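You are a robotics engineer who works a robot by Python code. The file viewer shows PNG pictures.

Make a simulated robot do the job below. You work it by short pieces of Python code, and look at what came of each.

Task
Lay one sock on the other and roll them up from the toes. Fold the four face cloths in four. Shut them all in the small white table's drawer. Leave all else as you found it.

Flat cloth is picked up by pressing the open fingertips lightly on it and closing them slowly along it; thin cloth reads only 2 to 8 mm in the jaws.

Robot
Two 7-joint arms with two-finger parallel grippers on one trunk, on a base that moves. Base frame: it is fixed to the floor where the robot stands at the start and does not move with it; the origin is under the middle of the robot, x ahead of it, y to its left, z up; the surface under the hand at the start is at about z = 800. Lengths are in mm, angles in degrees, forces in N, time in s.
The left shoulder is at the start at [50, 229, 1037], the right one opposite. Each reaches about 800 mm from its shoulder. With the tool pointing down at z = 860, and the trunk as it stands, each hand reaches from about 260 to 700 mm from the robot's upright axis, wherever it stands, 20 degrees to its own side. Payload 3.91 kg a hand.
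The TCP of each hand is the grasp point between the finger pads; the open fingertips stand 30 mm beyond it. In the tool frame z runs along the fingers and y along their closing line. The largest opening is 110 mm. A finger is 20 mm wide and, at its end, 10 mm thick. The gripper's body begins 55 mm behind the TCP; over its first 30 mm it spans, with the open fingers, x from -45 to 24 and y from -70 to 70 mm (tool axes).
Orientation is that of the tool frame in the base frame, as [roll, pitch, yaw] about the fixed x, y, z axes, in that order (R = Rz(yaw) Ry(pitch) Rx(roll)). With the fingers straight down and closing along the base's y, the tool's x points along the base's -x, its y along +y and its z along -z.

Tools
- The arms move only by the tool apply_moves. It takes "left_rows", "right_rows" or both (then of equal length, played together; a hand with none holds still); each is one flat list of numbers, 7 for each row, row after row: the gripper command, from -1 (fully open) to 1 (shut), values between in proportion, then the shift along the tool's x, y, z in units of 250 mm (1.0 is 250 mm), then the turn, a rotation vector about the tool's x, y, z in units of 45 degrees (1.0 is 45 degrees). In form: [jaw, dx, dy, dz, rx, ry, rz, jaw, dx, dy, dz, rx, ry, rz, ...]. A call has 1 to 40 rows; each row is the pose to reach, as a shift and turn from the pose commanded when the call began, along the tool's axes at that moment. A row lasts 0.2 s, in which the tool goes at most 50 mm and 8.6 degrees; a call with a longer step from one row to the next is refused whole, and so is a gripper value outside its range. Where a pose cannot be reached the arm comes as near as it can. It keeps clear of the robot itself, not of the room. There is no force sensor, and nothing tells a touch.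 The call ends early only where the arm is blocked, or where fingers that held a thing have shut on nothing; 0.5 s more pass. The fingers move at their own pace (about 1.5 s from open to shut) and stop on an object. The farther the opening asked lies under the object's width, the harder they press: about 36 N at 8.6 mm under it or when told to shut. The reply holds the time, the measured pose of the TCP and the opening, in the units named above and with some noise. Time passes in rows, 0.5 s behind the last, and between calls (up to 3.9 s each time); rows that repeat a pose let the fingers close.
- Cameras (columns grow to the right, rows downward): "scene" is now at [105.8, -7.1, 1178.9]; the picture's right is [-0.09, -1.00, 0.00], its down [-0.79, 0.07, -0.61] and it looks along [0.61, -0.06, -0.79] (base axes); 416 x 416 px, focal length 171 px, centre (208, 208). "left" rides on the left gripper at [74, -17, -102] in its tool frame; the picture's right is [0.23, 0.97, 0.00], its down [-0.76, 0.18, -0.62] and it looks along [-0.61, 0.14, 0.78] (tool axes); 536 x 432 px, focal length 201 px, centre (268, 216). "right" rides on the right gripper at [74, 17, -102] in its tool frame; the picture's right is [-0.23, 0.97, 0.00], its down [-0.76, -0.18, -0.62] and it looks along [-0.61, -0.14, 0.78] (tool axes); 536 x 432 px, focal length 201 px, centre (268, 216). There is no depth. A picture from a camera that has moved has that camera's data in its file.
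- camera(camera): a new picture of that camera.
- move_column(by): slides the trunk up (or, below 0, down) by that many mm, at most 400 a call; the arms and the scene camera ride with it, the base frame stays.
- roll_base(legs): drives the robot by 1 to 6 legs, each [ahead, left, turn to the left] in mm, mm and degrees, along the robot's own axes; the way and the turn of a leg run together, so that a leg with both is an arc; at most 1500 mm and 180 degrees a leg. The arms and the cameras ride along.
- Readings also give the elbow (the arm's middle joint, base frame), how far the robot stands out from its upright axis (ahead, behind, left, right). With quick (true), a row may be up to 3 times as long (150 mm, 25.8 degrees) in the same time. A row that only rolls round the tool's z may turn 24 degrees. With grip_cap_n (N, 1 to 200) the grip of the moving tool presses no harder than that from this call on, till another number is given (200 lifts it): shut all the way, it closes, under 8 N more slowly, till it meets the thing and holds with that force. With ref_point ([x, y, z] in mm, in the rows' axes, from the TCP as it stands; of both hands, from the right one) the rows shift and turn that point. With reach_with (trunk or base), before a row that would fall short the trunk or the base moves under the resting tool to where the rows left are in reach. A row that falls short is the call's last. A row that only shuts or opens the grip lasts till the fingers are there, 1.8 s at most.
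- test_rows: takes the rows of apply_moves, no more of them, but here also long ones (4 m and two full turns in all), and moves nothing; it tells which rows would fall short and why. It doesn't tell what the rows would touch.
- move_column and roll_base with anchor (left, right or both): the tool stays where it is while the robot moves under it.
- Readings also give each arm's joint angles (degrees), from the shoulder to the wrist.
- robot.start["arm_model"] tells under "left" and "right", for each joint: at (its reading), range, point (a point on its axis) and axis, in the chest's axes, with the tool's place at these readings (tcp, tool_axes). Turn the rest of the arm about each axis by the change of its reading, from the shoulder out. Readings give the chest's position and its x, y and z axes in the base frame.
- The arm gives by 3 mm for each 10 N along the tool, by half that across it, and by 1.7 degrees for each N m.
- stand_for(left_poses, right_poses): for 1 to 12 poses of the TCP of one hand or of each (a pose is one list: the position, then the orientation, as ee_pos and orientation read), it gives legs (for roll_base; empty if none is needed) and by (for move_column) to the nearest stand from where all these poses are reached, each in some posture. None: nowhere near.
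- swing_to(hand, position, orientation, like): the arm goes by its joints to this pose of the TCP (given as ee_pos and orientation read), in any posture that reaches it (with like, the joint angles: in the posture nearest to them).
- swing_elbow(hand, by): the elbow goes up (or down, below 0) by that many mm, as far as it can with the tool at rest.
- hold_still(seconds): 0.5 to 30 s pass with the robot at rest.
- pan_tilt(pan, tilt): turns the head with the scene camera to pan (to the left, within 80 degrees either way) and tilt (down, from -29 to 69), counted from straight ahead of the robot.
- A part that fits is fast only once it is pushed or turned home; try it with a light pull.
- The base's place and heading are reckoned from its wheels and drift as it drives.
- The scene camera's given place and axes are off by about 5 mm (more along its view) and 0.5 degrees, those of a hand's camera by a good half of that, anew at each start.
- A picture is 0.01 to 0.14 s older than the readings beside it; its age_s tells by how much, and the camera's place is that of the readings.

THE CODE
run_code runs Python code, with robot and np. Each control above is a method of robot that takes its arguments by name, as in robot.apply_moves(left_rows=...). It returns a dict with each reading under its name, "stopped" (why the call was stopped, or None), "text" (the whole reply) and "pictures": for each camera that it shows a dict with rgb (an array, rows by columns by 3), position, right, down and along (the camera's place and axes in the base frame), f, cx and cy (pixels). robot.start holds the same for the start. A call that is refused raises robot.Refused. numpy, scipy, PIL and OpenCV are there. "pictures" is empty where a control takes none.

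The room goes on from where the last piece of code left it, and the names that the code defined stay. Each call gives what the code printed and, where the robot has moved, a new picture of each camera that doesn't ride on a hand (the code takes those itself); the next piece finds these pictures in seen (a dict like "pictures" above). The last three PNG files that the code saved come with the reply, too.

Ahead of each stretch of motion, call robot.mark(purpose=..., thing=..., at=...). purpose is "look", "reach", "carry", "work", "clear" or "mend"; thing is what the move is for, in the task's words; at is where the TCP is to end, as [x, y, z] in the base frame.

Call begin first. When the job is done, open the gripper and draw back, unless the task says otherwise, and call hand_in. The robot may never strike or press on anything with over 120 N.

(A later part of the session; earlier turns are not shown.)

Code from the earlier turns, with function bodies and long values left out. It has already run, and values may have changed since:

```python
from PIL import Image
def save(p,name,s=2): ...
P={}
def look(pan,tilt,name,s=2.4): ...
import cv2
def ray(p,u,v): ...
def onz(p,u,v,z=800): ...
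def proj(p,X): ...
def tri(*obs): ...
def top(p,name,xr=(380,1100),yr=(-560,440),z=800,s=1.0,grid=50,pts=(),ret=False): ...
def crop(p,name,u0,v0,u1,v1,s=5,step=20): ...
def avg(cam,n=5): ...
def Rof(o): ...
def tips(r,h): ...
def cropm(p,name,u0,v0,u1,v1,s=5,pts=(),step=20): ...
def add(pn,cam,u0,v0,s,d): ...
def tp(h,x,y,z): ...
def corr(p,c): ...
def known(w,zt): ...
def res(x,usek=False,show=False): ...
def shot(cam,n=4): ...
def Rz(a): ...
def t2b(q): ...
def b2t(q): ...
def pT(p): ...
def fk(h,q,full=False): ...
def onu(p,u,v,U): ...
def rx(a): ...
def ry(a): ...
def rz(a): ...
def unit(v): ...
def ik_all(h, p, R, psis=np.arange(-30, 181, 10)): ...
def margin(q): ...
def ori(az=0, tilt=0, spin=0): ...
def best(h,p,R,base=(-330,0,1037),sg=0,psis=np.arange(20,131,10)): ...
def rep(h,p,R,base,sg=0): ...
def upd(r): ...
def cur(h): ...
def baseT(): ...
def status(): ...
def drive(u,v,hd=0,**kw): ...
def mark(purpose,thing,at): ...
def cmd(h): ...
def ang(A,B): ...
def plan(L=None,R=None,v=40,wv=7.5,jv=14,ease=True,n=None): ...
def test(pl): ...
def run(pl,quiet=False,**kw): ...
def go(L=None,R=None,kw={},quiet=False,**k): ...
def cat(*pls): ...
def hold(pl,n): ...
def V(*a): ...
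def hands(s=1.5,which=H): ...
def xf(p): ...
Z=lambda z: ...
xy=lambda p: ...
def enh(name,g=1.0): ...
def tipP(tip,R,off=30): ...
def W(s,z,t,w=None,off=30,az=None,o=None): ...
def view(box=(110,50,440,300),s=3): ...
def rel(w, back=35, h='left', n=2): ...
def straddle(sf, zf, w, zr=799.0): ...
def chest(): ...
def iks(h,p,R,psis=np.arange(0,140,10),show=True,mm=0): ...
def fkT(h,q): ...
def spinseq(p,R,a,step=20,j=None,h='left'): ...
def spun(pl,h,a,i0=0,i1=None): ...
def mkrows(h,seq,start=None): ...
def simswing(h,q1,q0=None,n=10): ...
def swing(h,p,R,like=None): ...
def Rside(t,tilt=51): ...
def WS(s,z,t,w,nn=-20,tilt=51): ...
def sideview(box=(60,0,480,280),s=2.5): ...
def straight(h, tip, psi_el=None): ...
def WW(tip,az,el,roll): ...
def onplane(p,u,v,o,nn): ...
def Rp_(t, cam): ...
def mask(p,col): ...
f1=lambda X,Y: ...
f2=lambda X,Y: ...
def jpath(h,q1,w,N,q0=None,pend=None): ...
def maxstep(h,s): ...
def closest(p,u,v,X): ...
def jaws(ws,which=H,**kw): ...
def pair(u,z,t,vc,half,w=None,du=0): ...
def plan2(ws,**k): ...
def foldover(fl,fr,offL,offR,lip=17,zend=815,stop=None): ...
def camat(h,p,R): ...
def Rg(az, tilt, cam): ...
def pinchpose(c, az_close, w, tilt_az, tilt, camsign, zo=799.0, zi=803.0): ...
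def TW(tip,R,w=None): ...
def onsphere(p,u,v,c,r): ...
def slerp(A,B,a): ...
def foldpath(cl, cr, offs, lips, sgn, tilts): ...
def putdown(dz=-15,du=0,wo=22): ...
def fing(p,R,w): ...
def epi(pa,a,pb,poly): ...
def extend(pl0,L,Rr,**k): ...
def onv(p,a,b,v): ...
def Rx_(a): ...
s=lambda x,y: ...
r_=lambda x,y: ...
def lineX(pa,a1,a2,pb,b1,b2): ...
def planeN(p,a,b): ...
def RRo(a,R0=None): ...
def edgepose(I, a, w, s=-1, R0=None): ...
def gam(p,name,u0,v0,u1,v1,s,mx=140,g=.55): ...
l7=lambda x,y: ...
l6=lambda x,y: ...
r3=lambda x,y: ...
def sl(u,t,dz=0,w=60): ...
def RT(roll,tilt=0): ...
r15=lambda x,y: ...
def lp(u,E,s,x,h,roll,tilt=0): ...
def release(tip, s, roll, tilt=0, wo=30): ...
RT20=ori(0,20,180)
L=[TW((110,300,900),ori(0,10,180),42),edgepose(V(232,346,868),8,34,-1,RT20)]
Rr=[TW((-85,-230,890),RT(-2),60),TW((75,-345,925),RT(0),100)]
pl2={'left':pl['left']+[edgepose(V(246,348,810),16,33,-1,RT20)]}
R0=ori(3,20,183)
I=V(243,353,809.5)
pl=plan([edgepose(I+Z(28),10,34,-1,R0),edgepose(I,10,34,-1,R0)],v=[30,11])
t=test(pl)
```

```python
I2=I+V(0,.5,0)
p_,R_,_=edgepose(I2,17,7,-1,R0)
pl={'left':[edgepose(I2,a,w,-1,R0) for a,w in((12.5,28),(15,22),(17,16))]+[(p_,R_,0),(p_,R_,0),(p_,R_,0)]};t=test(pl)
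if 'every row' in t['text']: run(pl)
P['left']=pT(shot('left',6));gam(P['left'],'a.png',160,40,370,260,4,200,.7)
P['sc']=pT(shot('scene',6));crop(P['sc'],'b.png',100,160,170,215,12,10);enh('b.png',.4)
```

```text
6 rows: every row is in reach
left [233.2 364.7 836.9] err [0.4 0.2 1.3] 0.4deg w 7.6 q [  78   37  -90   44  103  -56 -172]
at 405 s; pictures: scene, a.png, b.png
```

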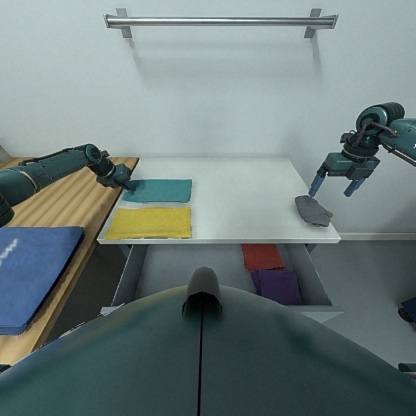

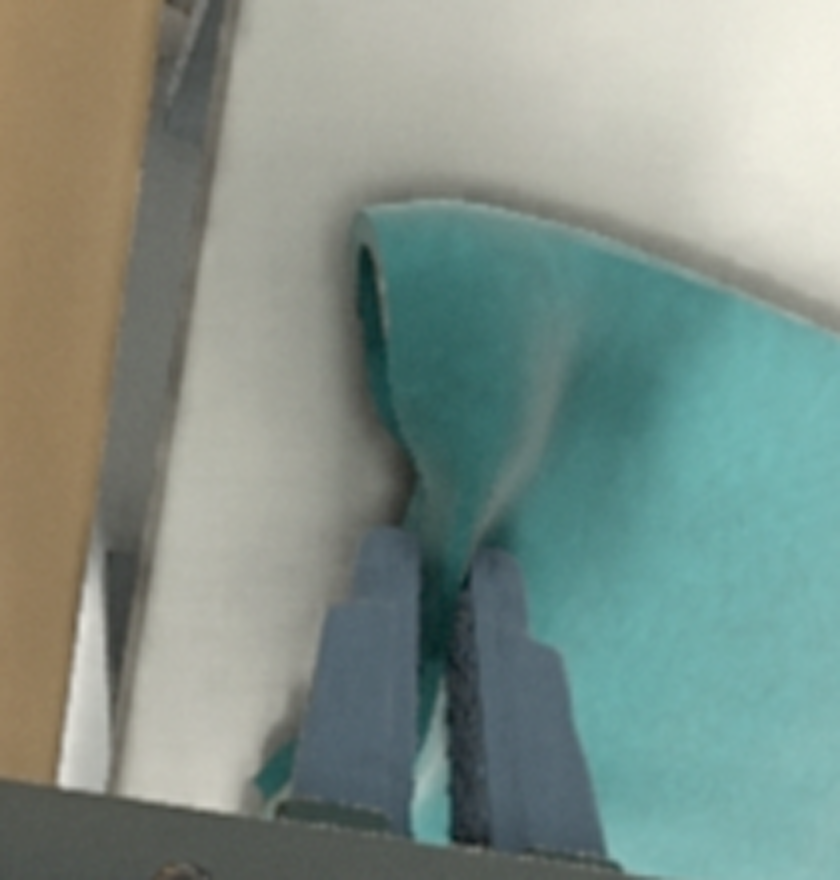

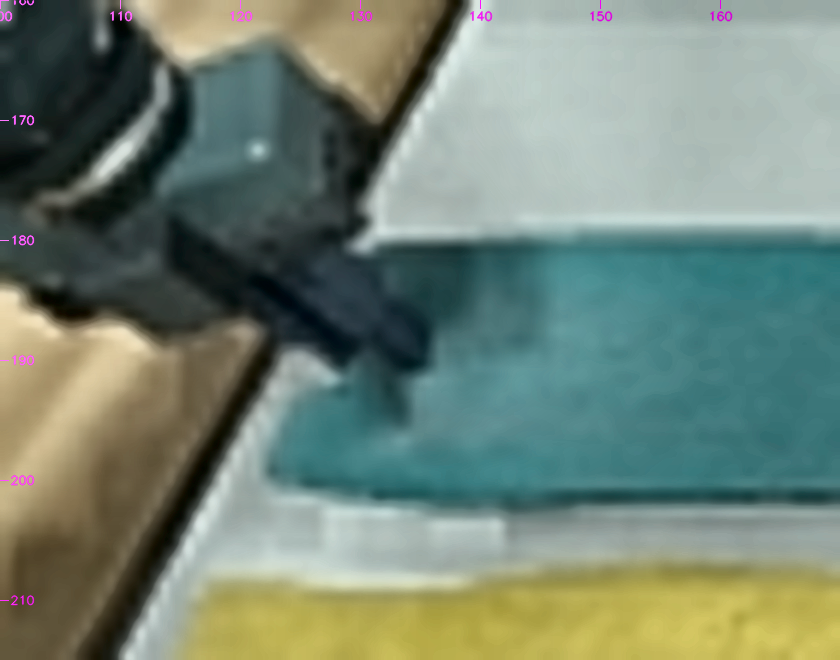

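```python
def RTy(roll,tilt,yaw): return Rx_(roll)@ori(yaw,tilt,180+yaw)
pl=plan([TW((240,342,860),RTy(-14,20,4)),TW((228,288,982),RTy(-10,20,4)),TW((190,235,1084),RTy(-6,20,2)),TW((-20,175,1088),RTy(-6,20,0)),TW((-100,155,1052),RTy(-6,20,0))],v=[28,40,40,40,28])
E=143
ws=[lp(-96,E,1,10,280,8,20),lp(-90,E,1,30,246,12,20),lp(-88,E,1,70,200,16,20),lp(-88,E,1,110,154,12,20),lp(-88,E,1,122,126,2,20),lp(-88,E,1,70,82,-20,20),lp(-88,E,1,27,25,-30,20)]
t=test(pl);t2=test(cat(pl,{'left':[(w[0],w[1],0) for w in ws]}))
if 'every row' in t['text']:
    mark('carry','teal face cloth',pl['left'][-1][0]);run(pl)
```

```text
19 rows: every row is in reach
26 rows: every row is in reach
left [-109.6  158.2 1079.9] err [ 0.6  0.3 -0.1] 0.2deg w 7.3 q [119  47 -86 137 102 -87 -87]
at 410 s; pictures: scene
```

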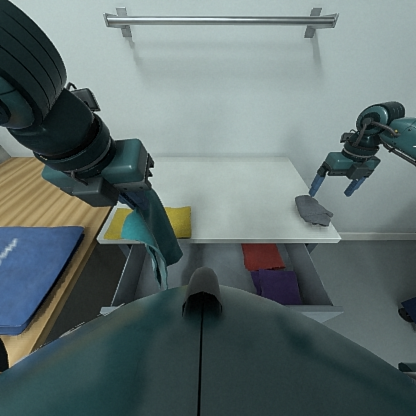

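```python
P['sc']=pT(shot('scene',4));crop(P['sc'],'a.png',70,130,250,330,4.8,20);enh('a.png',.3)
hands(1.5)
```

```text
at 413 s; pictures: a.png, h.png
```

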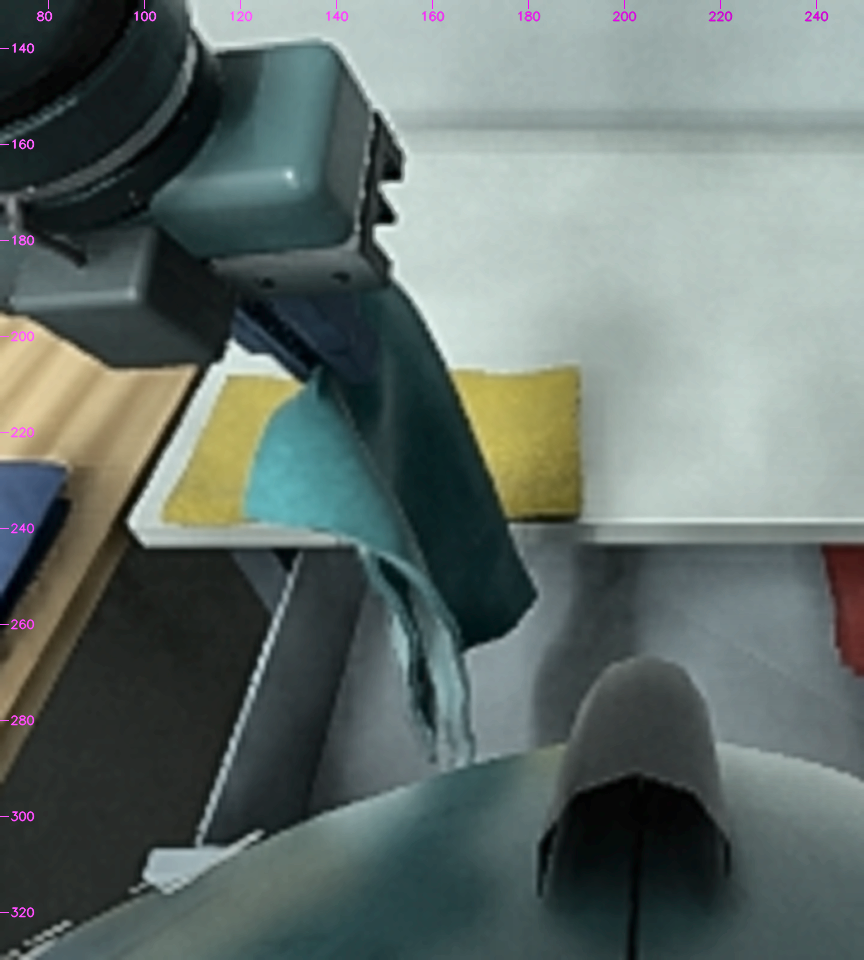

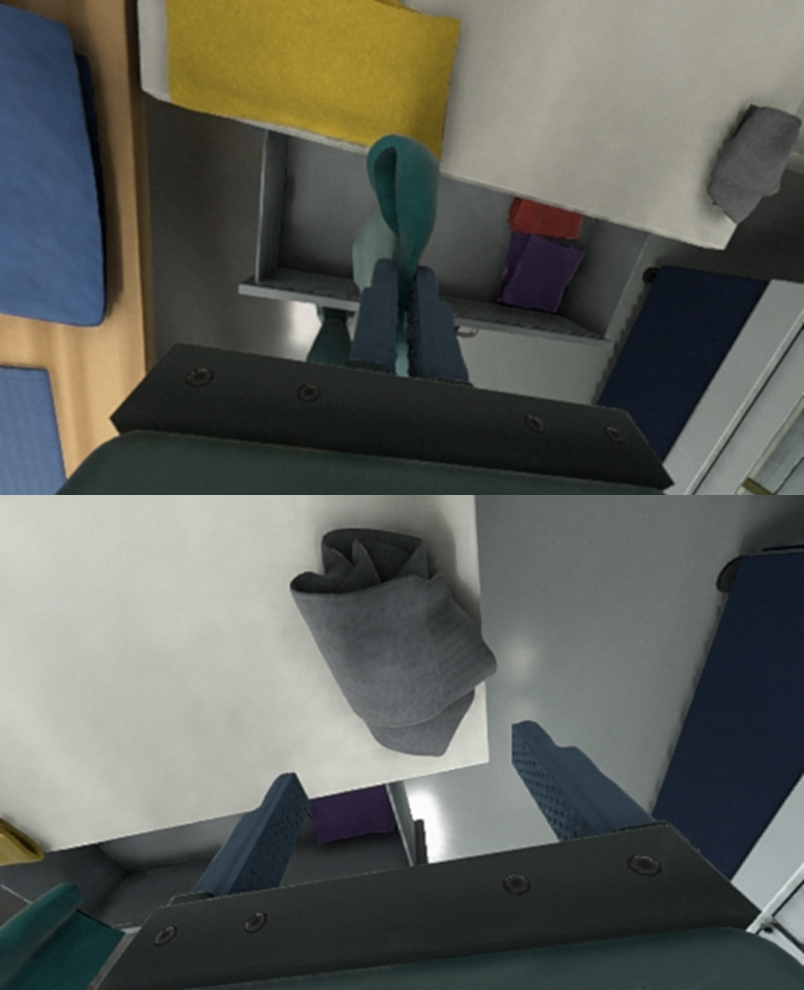

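```python
Lc,Rc,Sc=P['left'],P['right'],P['sc']
print('far',tri((Sc,181.5,254),(Rc,*r15(76,886))),'mid',tri((Sc,166,266),(Rc,*r15(85,915))),'near',tri((Sc,167,291),(Rc,*r15(125,933))))
print('drawer',onz(Lc,283/1.5,267/1.5,626),onz(Lc,240/1.5,285/1.5,766))
crop(Rc,'a.png',0,230,140,340,6,10)
```

```text
far (array([-59.5, 112.7, 800.4]), [0.5, 0.5]) mid (array([-105.9,  148.4,  807.6]), [5.2, 5.2]) near (array([-167. ,  139.2,  799.8]), [0.7, 0.7])
drawer [-191.5  278.4  626. ] [-197.5  308.5  766. ]
at 413 s; pictures: a.png
```

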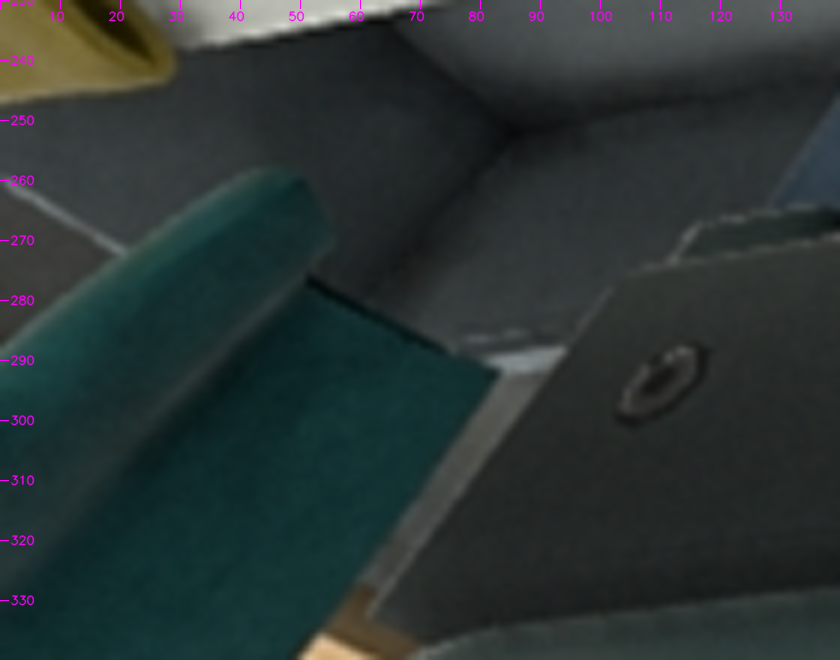

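```python
E=138
ws=[lp(-94,E,1,12,282,8,21),lp(-89,E,1,32,247,12,21),lp(-88,E,1,72,200,16,21),lp(-88,E,1,110,154,12,21),lp(-88,E,1,128,126,2,20)]
pl=plan(ws,v=[32,24,24,24,20]);t=test(pl)
if 'every row' in t['text']:
    mark('work','teal face cloth',ws[-1][0]);run(pl)
P['sc']=pT(shot('scene',4));crop(P['sc'],'a.png',70,210,210,330,6.5,20);enh('a.png',.4)
P['left']=pT(shot('left',4));gam(P['left'],'b.png',0,0,536,300,1.8,170,.7);status()
```

```text
14 rows: every row is in reach
left [-97.9 266.9 780.2] err [ 0.3 -0.1  0. ] 0.2deg w 7.0 q [  81   64 -121  134   36  -62  -91]
left [-97.9 266.9 780.2] z [0.34, -0.03, -0.94] w 7.0 q [  81   64 -121  134   36  -62  -91] elb [-232.  536. 1088.]
right [  74.1 -346.   954.5] z [0.0, -0.0, -1.0] w 100.2 q [ 80  58 -71  83 -97 100  24] elb [-205. -446. 1096.]
t 416.2 base (array([-433.4,   36.6]), np.float64(-0.29999999999999893)) chest 1122.0 stopped None
at 416 s; pictures: scene, a.png, b.png
```

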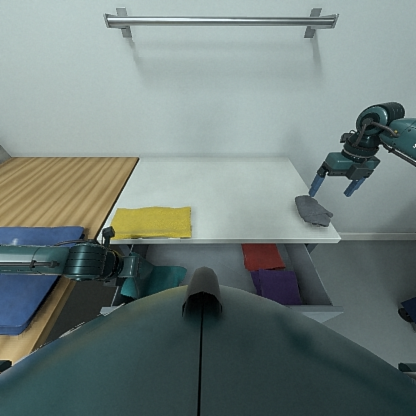

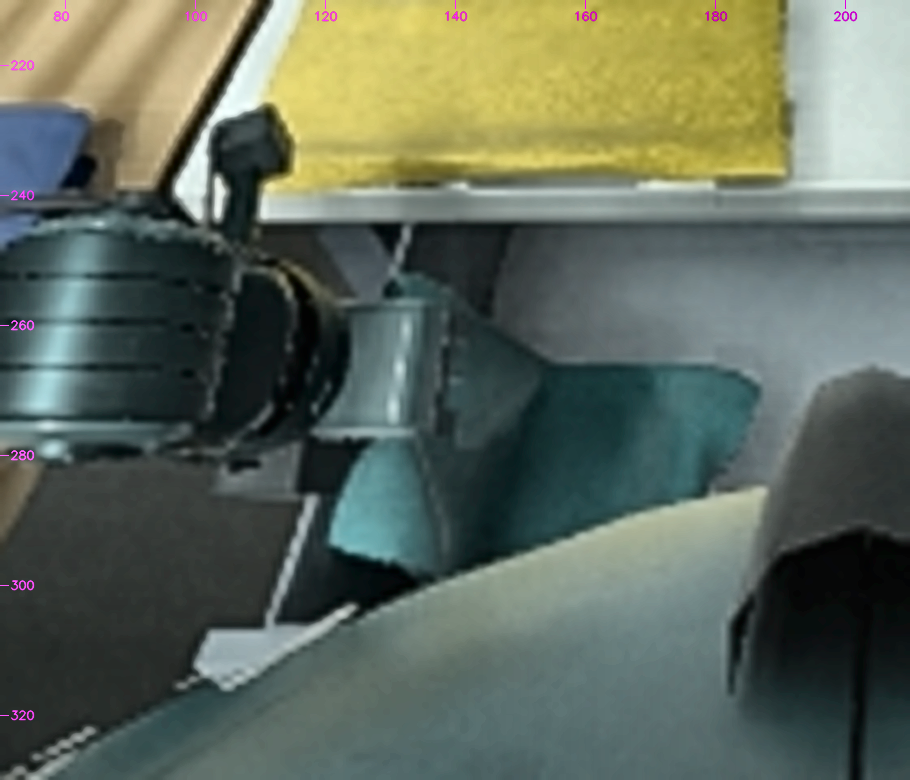

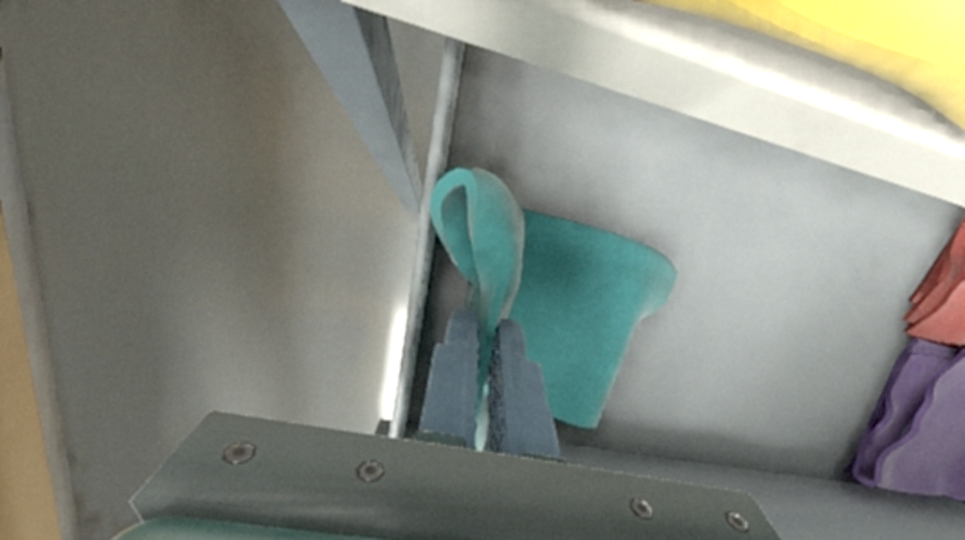

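```python
P['left']=pT(shot('left',10));Lc=P['left'];P['right']=pT(shot('right',10))
for q in((597,427),(620,365),(640,318),(665,300),(677,270),(640,243),(528,210)): print(q,onz(Lc,*r_(*q),634))
gam(Lc,'a.png',270,100,400,250,6.5,150,.7)
gam(P['right'],'b.png',0,220,200,320,5,110,.6)
top(Lc,'c.png',(-210,0),(60,310),634,3.6,20)
```

```text
(597, 427) [-166.8  136.6  634. ]
(620, 365) [-111.2  134.8  634. ]
(640, 318) [-72.5 131.6 634. ]
(665, 300) [-55.7 116.7 634. ]
(677, 270) [-33.2 115.7 634. ]
(640, 243) [-21.7 150.8 634. ]
(528, 210) [-19.2 236.2 634. ]
at 416 s; pictures: a.png, b.png, c.png
```

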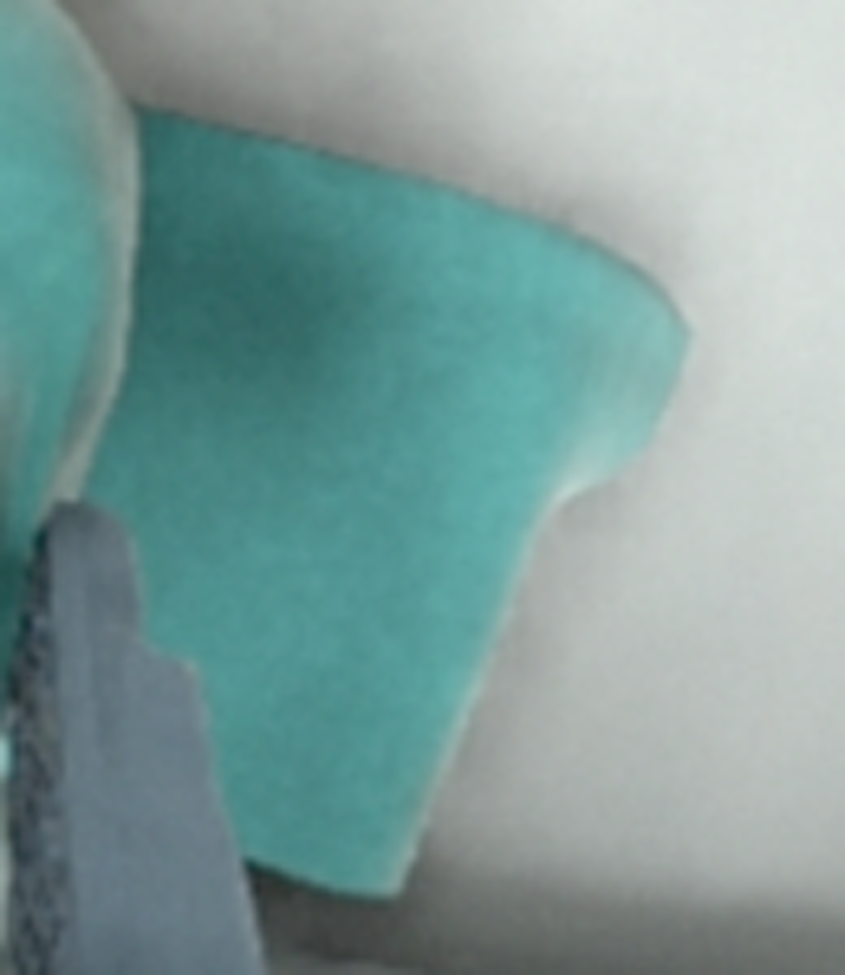

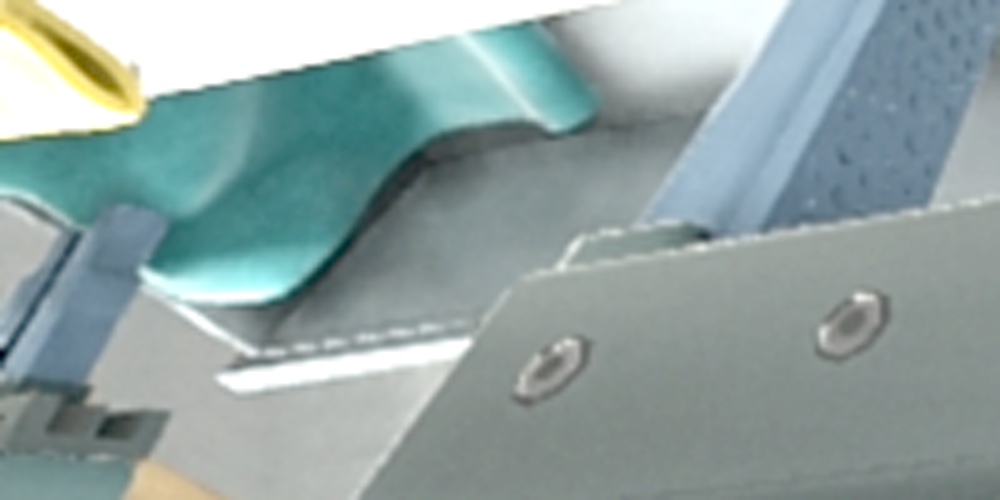

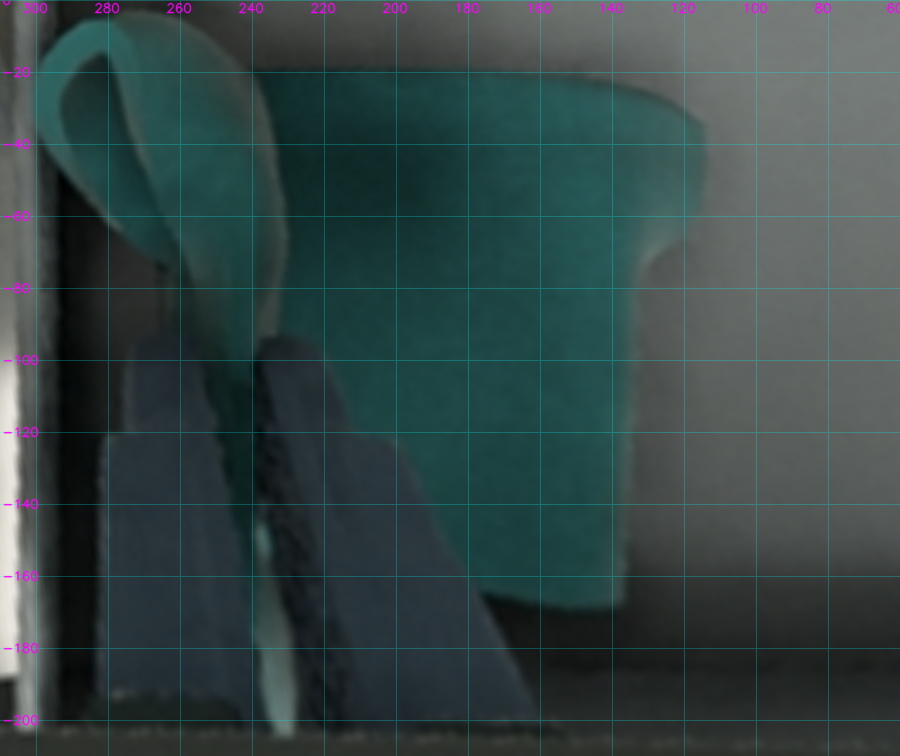

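```python
ws=[lp(-90,E,1,85,185,6,21),lp(-93,E,1,15,255,8,21),lp(-93,E,1,-75,275,10,21)]
pl=plan(ws,v=[30,34,30]);t=test(pl)
if 'every row' in t['text']:
    mark('mend','teal face cloth',ws[-1][0]);run(pl)
```

```text
10 rows: every row is in reach
left [-103.1   67.4  928.9] err [ 0.7 -0.5  0.3] 0.4deg w 6.7 q [ 96  26 -98 135  66 -81 -66]
at 419 s; pictures: scene
```

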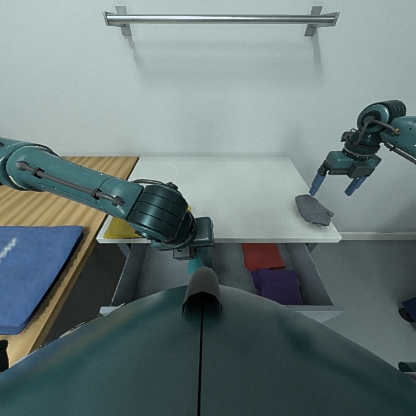

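```python
P['sc']=pT(shot('scene',4));crop(P['sc'],'a.png',110,190,250,310,6.5,20);enh('a.png',.4)
P['left']=pT(shot('left',4));gam(P['left'],'b.png',100,0,436,300,2.5,170,.7)
P['right']=pT(shot('right',6));gam(P['right'],'c.png',0,200,220,330,4.5,110,.6)
```

```text
at 421 s; pictures: a.png, b.png, c.png
```

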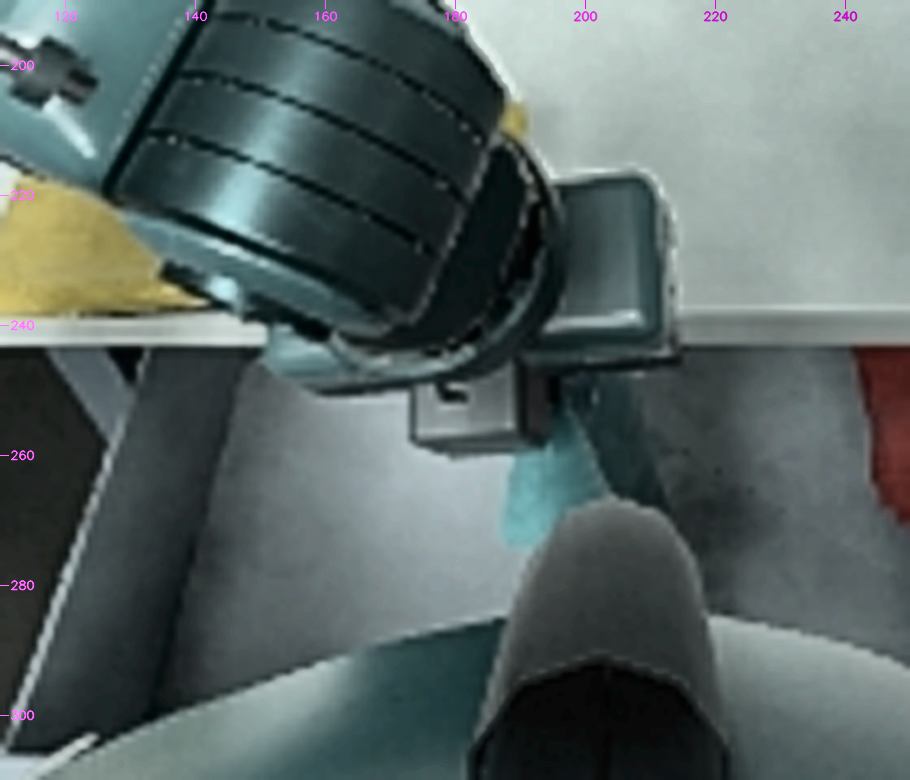

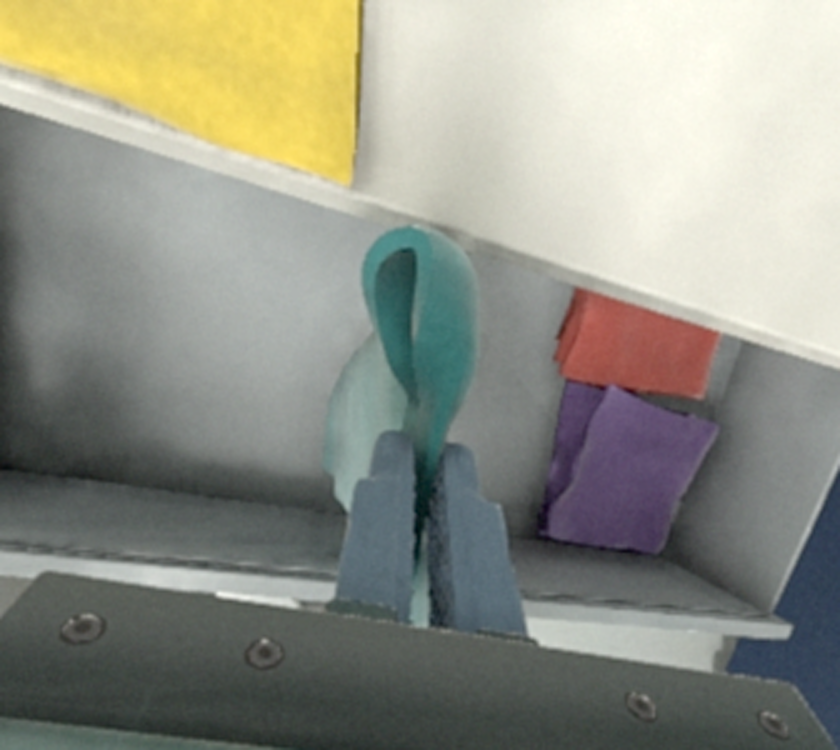

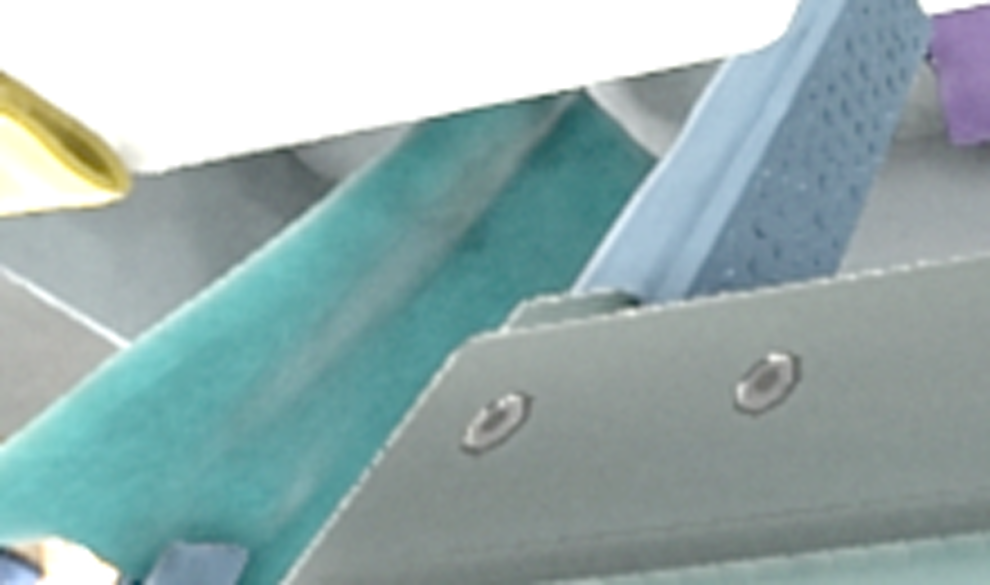

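```python
ws=[lp(-91,E,1,-62,256,14,21),lp(-89,E,1,-8,244,16,21),lp(-88,E,1,40,228,16,21),lp(-88,E,1,90,196,16,21),lp(-88,E,1,128,160,12,21),lp(-88,E,1,142,140,5,20)]
pl=plan(ws,v=[18,28,28,28,26,18]);t=test(pl)
if 'every row' in t['text']:
    mark('work','teal face cloth',ws[-1][0]);run(pl)
P['sc']=pT(shot('scene',4));crop(P['sc'],'a.png',70,210,210,330,6.5,20);enh('a.png',.4)
P['left']=pT(shot('left',6));gam(P['left'],'b.png',200,50,450,280,3.6,160,.7)
P['right']=pT(shot('right',6));gam(P['right'],'c.png',0,220,200,320,5,110,.6)
```

```text
12 rows: every row is in reach
left [-98.  282.3 794.6] err [ 0.3 -0.2  0.5] 0.2deg w 6.7 q [  80   71 -117  136   39  -58  -98]
at 424 s; pictures: scene, a.png, b.png, c.png
```

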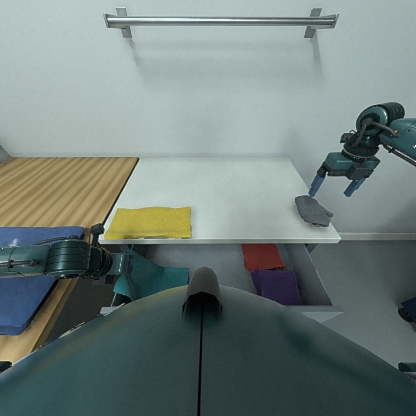

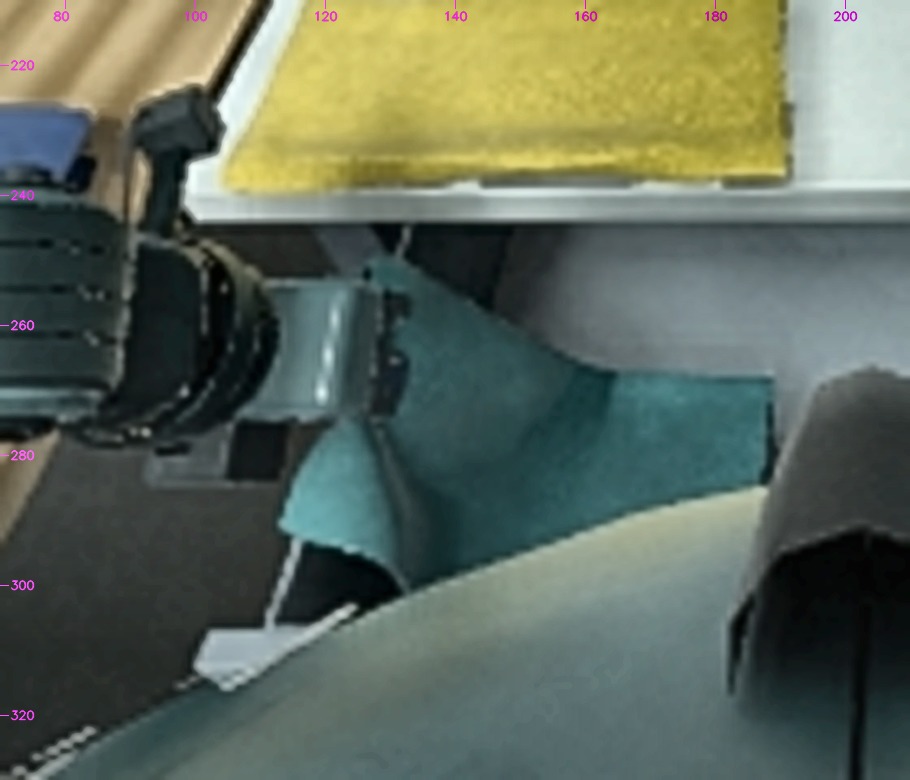

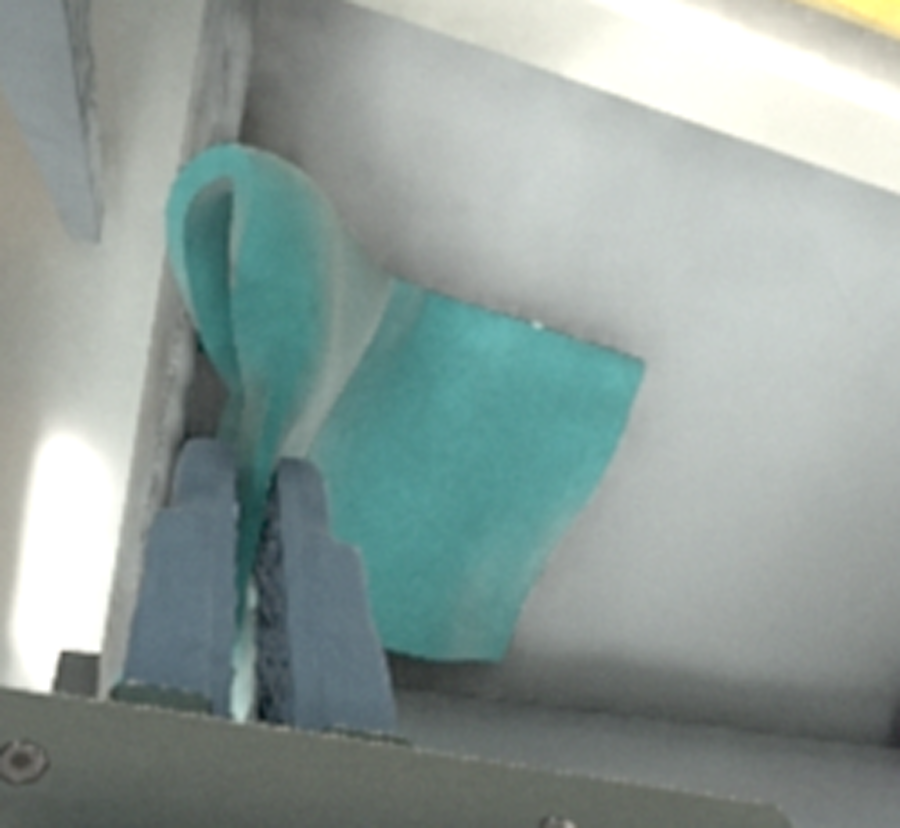

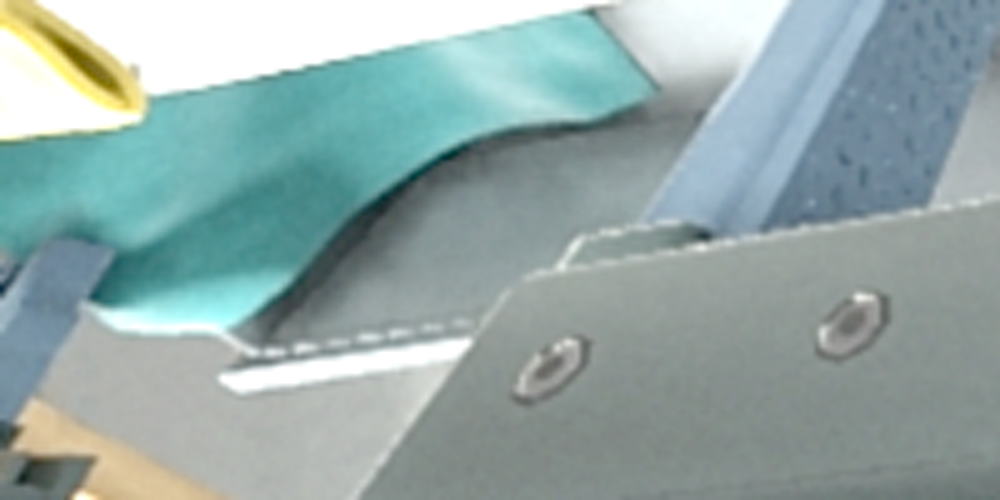

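```python
Lc,Rc=P['left'],P['right'];l36=lambda x,y:(200+x/3.6,50+y/3.6);r5=lambda x,y:(x/5,220+y/5)
print('near corner',tri((Lc,*l36(502,660)),(Rc,*r5(660,92))),'far corner',onz(Lc,*l36(646,360),640))
poly=[l36(502,660),l36(460,660),l36(420,658),l36(385,650)]
for a in((625,108),(595,122),(560,124),(520,125)): print(epi(Rc,r5(*a),Lc,poly))
P['left']=pT(shot('left',16));P['right']=pT(shot('right',16))
gam(P['left'],'a.png',295,135,395,245,8,120,1.2);gam(P['right'],'b.png',70,215,150,265,12,80,1.0)
```

```text
near corner (array([-168.9,  115.8,  631. ]), [1.4, 1.4]) far corner [-29.5 105.9 640. ]
(array([-163.8,  125.9,  646. ]), 1.8)
(array([-159.6,  134.3,  658.4]), 2.1)
(array([-162.3,  160.6,  654.2]), 0.0)
(array([-160.7,  185.7,  652.8]), 1.5)
at 424 s; pictures: a.png, b.png
```

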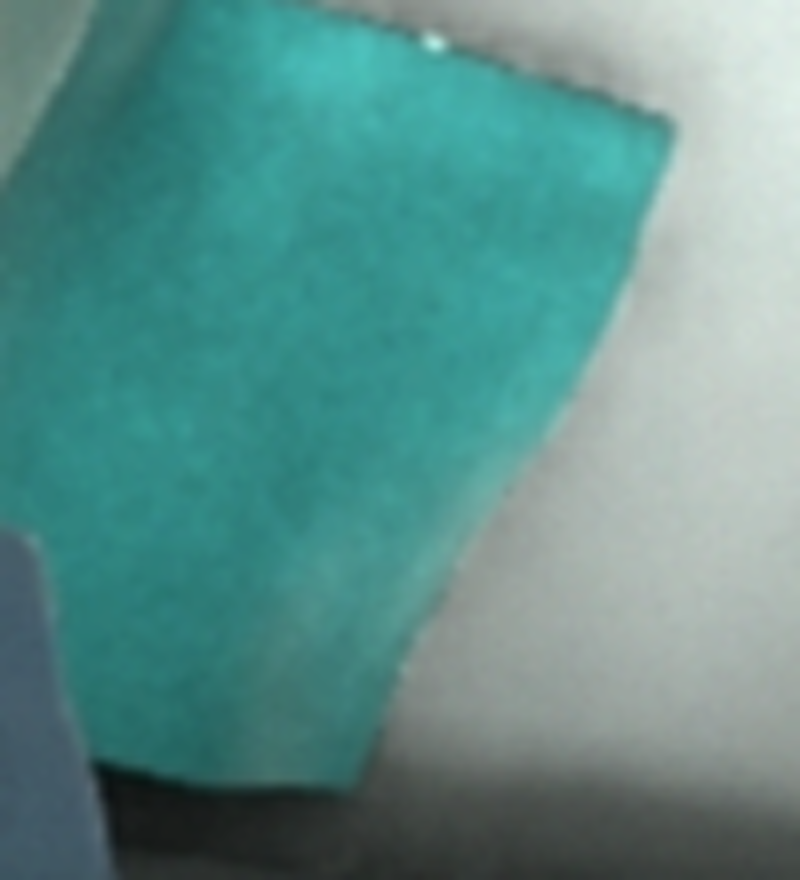

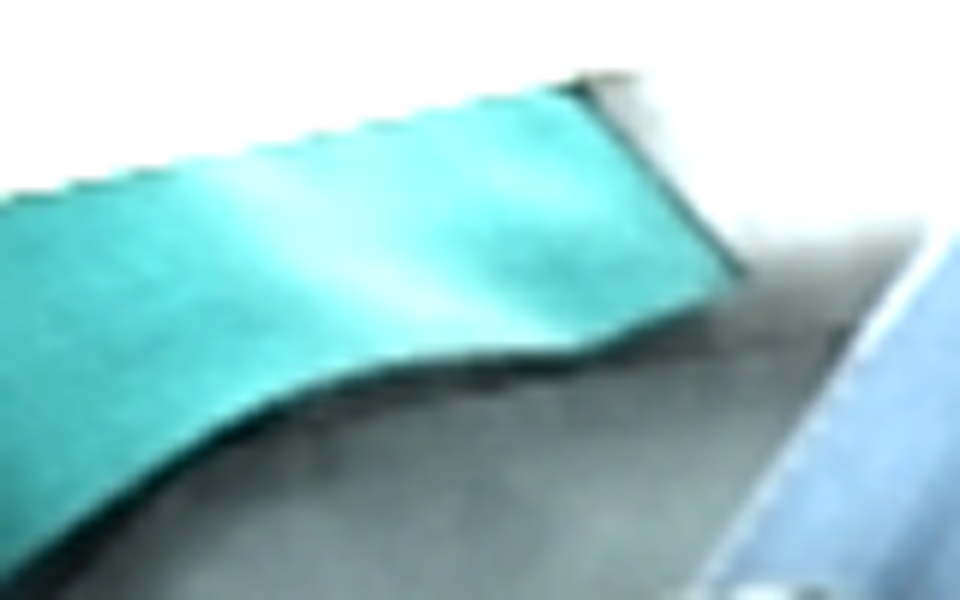

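```python
ws=[lp(-90,E,1,85,190,8,21),lp(-92,E,1,0,262,12,21),lp(-90,E,1,-115,272,16,21)]
pl=plan(ws,v=[32,36,30]);t=test(pl)
if 'every row' in t['text']:
    mark('mend','teal face cloth',ws[-1][0]);run(pl)
fl=[lp(-88,E,1,-30,238,17,21),lp(-88,E,1,62,192,17,21),lp(-88,E,1,122,152,12,21),lp(-88,E,1,138,138,6,20),lp(-88,E,1,138,138,6,20)]
fl={'left':[(w[0],w[1],0) for w in fl]};test(fl)
```

```text
11 rows: left hand would fall short: row 5 (row 5: joint 4 at its end (1 is at the shoulder); short by 12.0 mm and 0.0 degrees; another posture of the arm reaches the last pose; with reach_with the robot looks for a place from which the rows are in reach)
5 rows: every row is in reach
at 424 s; pictures: scene
```

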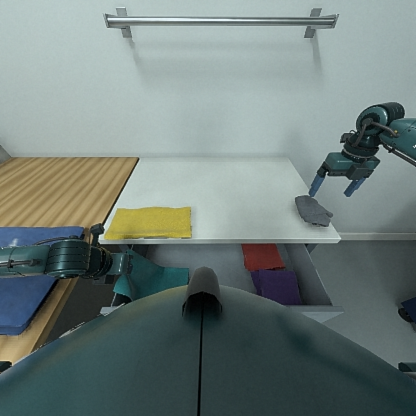

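```python
P['sc']=pT(shot('scene',4));crop(P['sc'],'a.png',130,190,270,310,6.5,20);enh('a.png',.4)
P['left']=pT(shot('left',4));gam(P['left'],'b.png',100,0,436,300,2.5,170,.7)
P['right']=pT(shot('right',6));gam(P['right'],'c.png',0,200,220,330,4.5,110,.6)
```

```text
at 424 s; pictures: a.png, b.png, c.png
```

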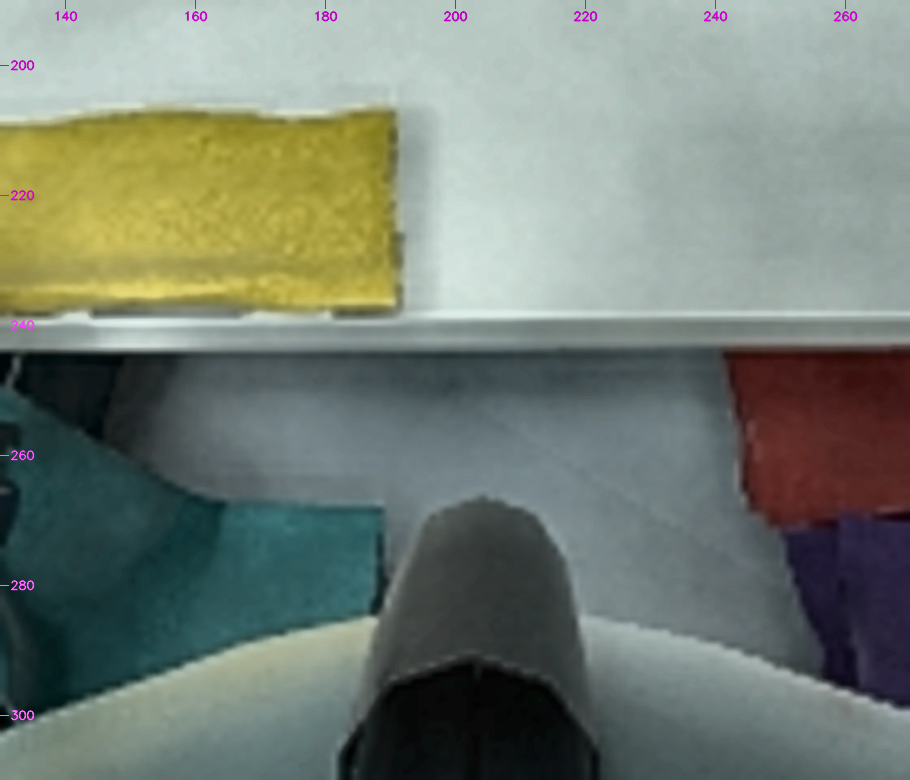

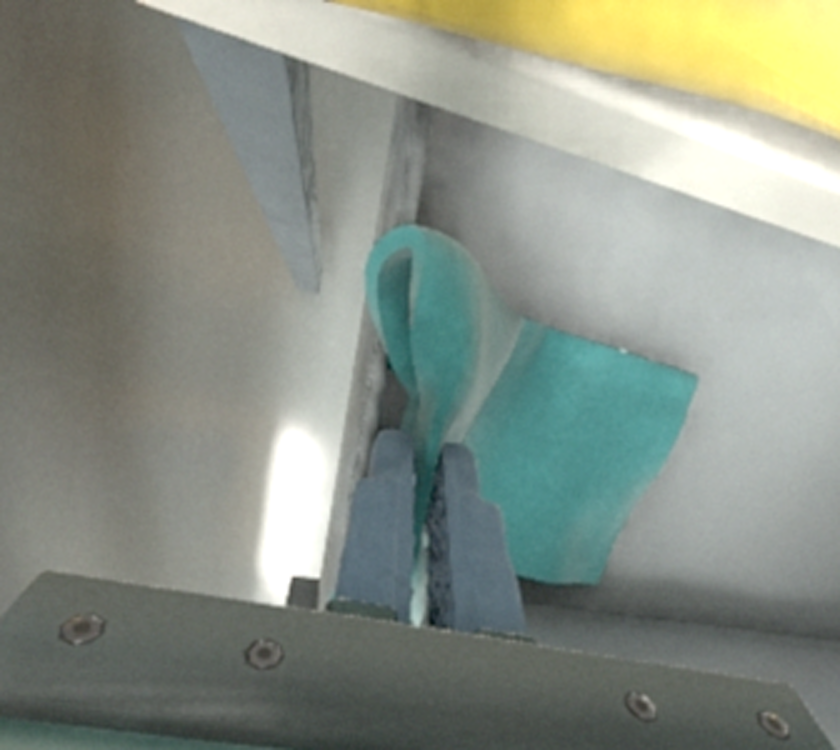

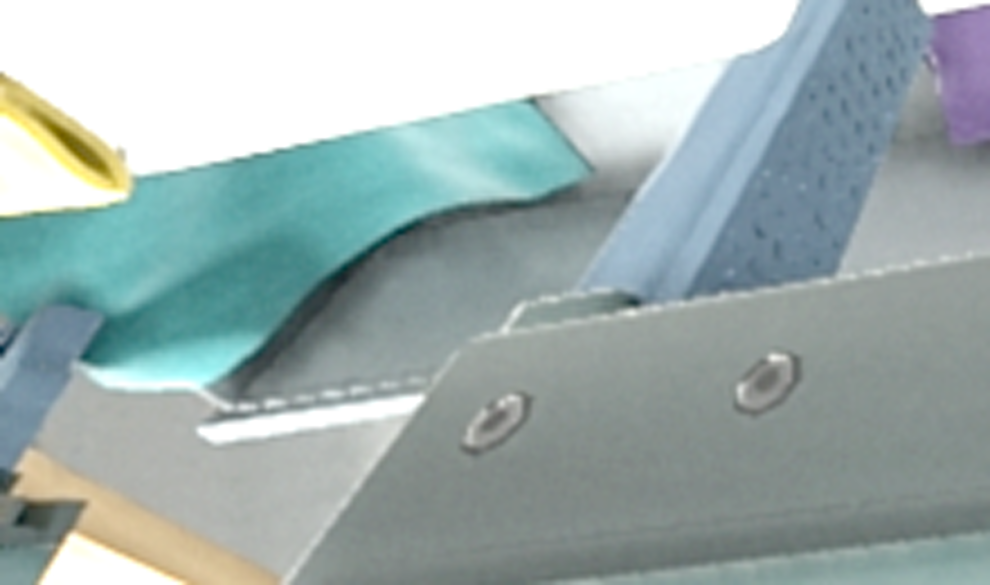

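```python
import inspect
status()
```

```text
left [-98.  282.3 794.6] z [0.35, -0.08, -0.93] w 6.7 q [  80   71 -117  136   39  -58  -98] elb [-267.  553. 1094.]
right [  74.2 -346.1  954.4] z [0.0, -0.0, -1.0] w 100.2 q [ 80  58 -71  83 -97  99  24] elb [-206. -447. 1097.]
t 424.0 base (array([-433.4,   36.6]), np.float64(-0.29999999999999893)) chest 1122.5 stopped None
at 424 s; pictures: none, as the robot has not moved
```

```python
P['scene']=pT(shot('scene',3))
Image.fromarray(cv2.resize(np.asarray(P['scene']['rgb']).astype(np.uint8),None,fx=2.4,fy=2.4,interpolation=cv2.INTER_CUBIC)).save('s.png')
hands(1.6)
E=138
for cand in ([lp(-90,E,1,85,185,6,21),lp(-90,E,1,0,255,8,21),lp(-88,E,1,-115,272,10,21)],
             [lp(-90,E,1,85,185,6,21),lp(-88,E,1,0,255,8,21),lp(-88,E,1,-115,270,14,20)],
             [lp(-90,E,1,85,185,6,21),lp(-88,E,1,0,255,8,21),lp(-88,E,1,-100,270,10,21)]):
    print(test(plan(L=cand))['text'][:300])
```

```text
9 rows: every row is in reach
every row is in reach
9 rows: every row is in reach
every row is in reach
9 rows: every row is in reach
every row is in reach
at 424 s; pictures: scene, s.png, h.png
```

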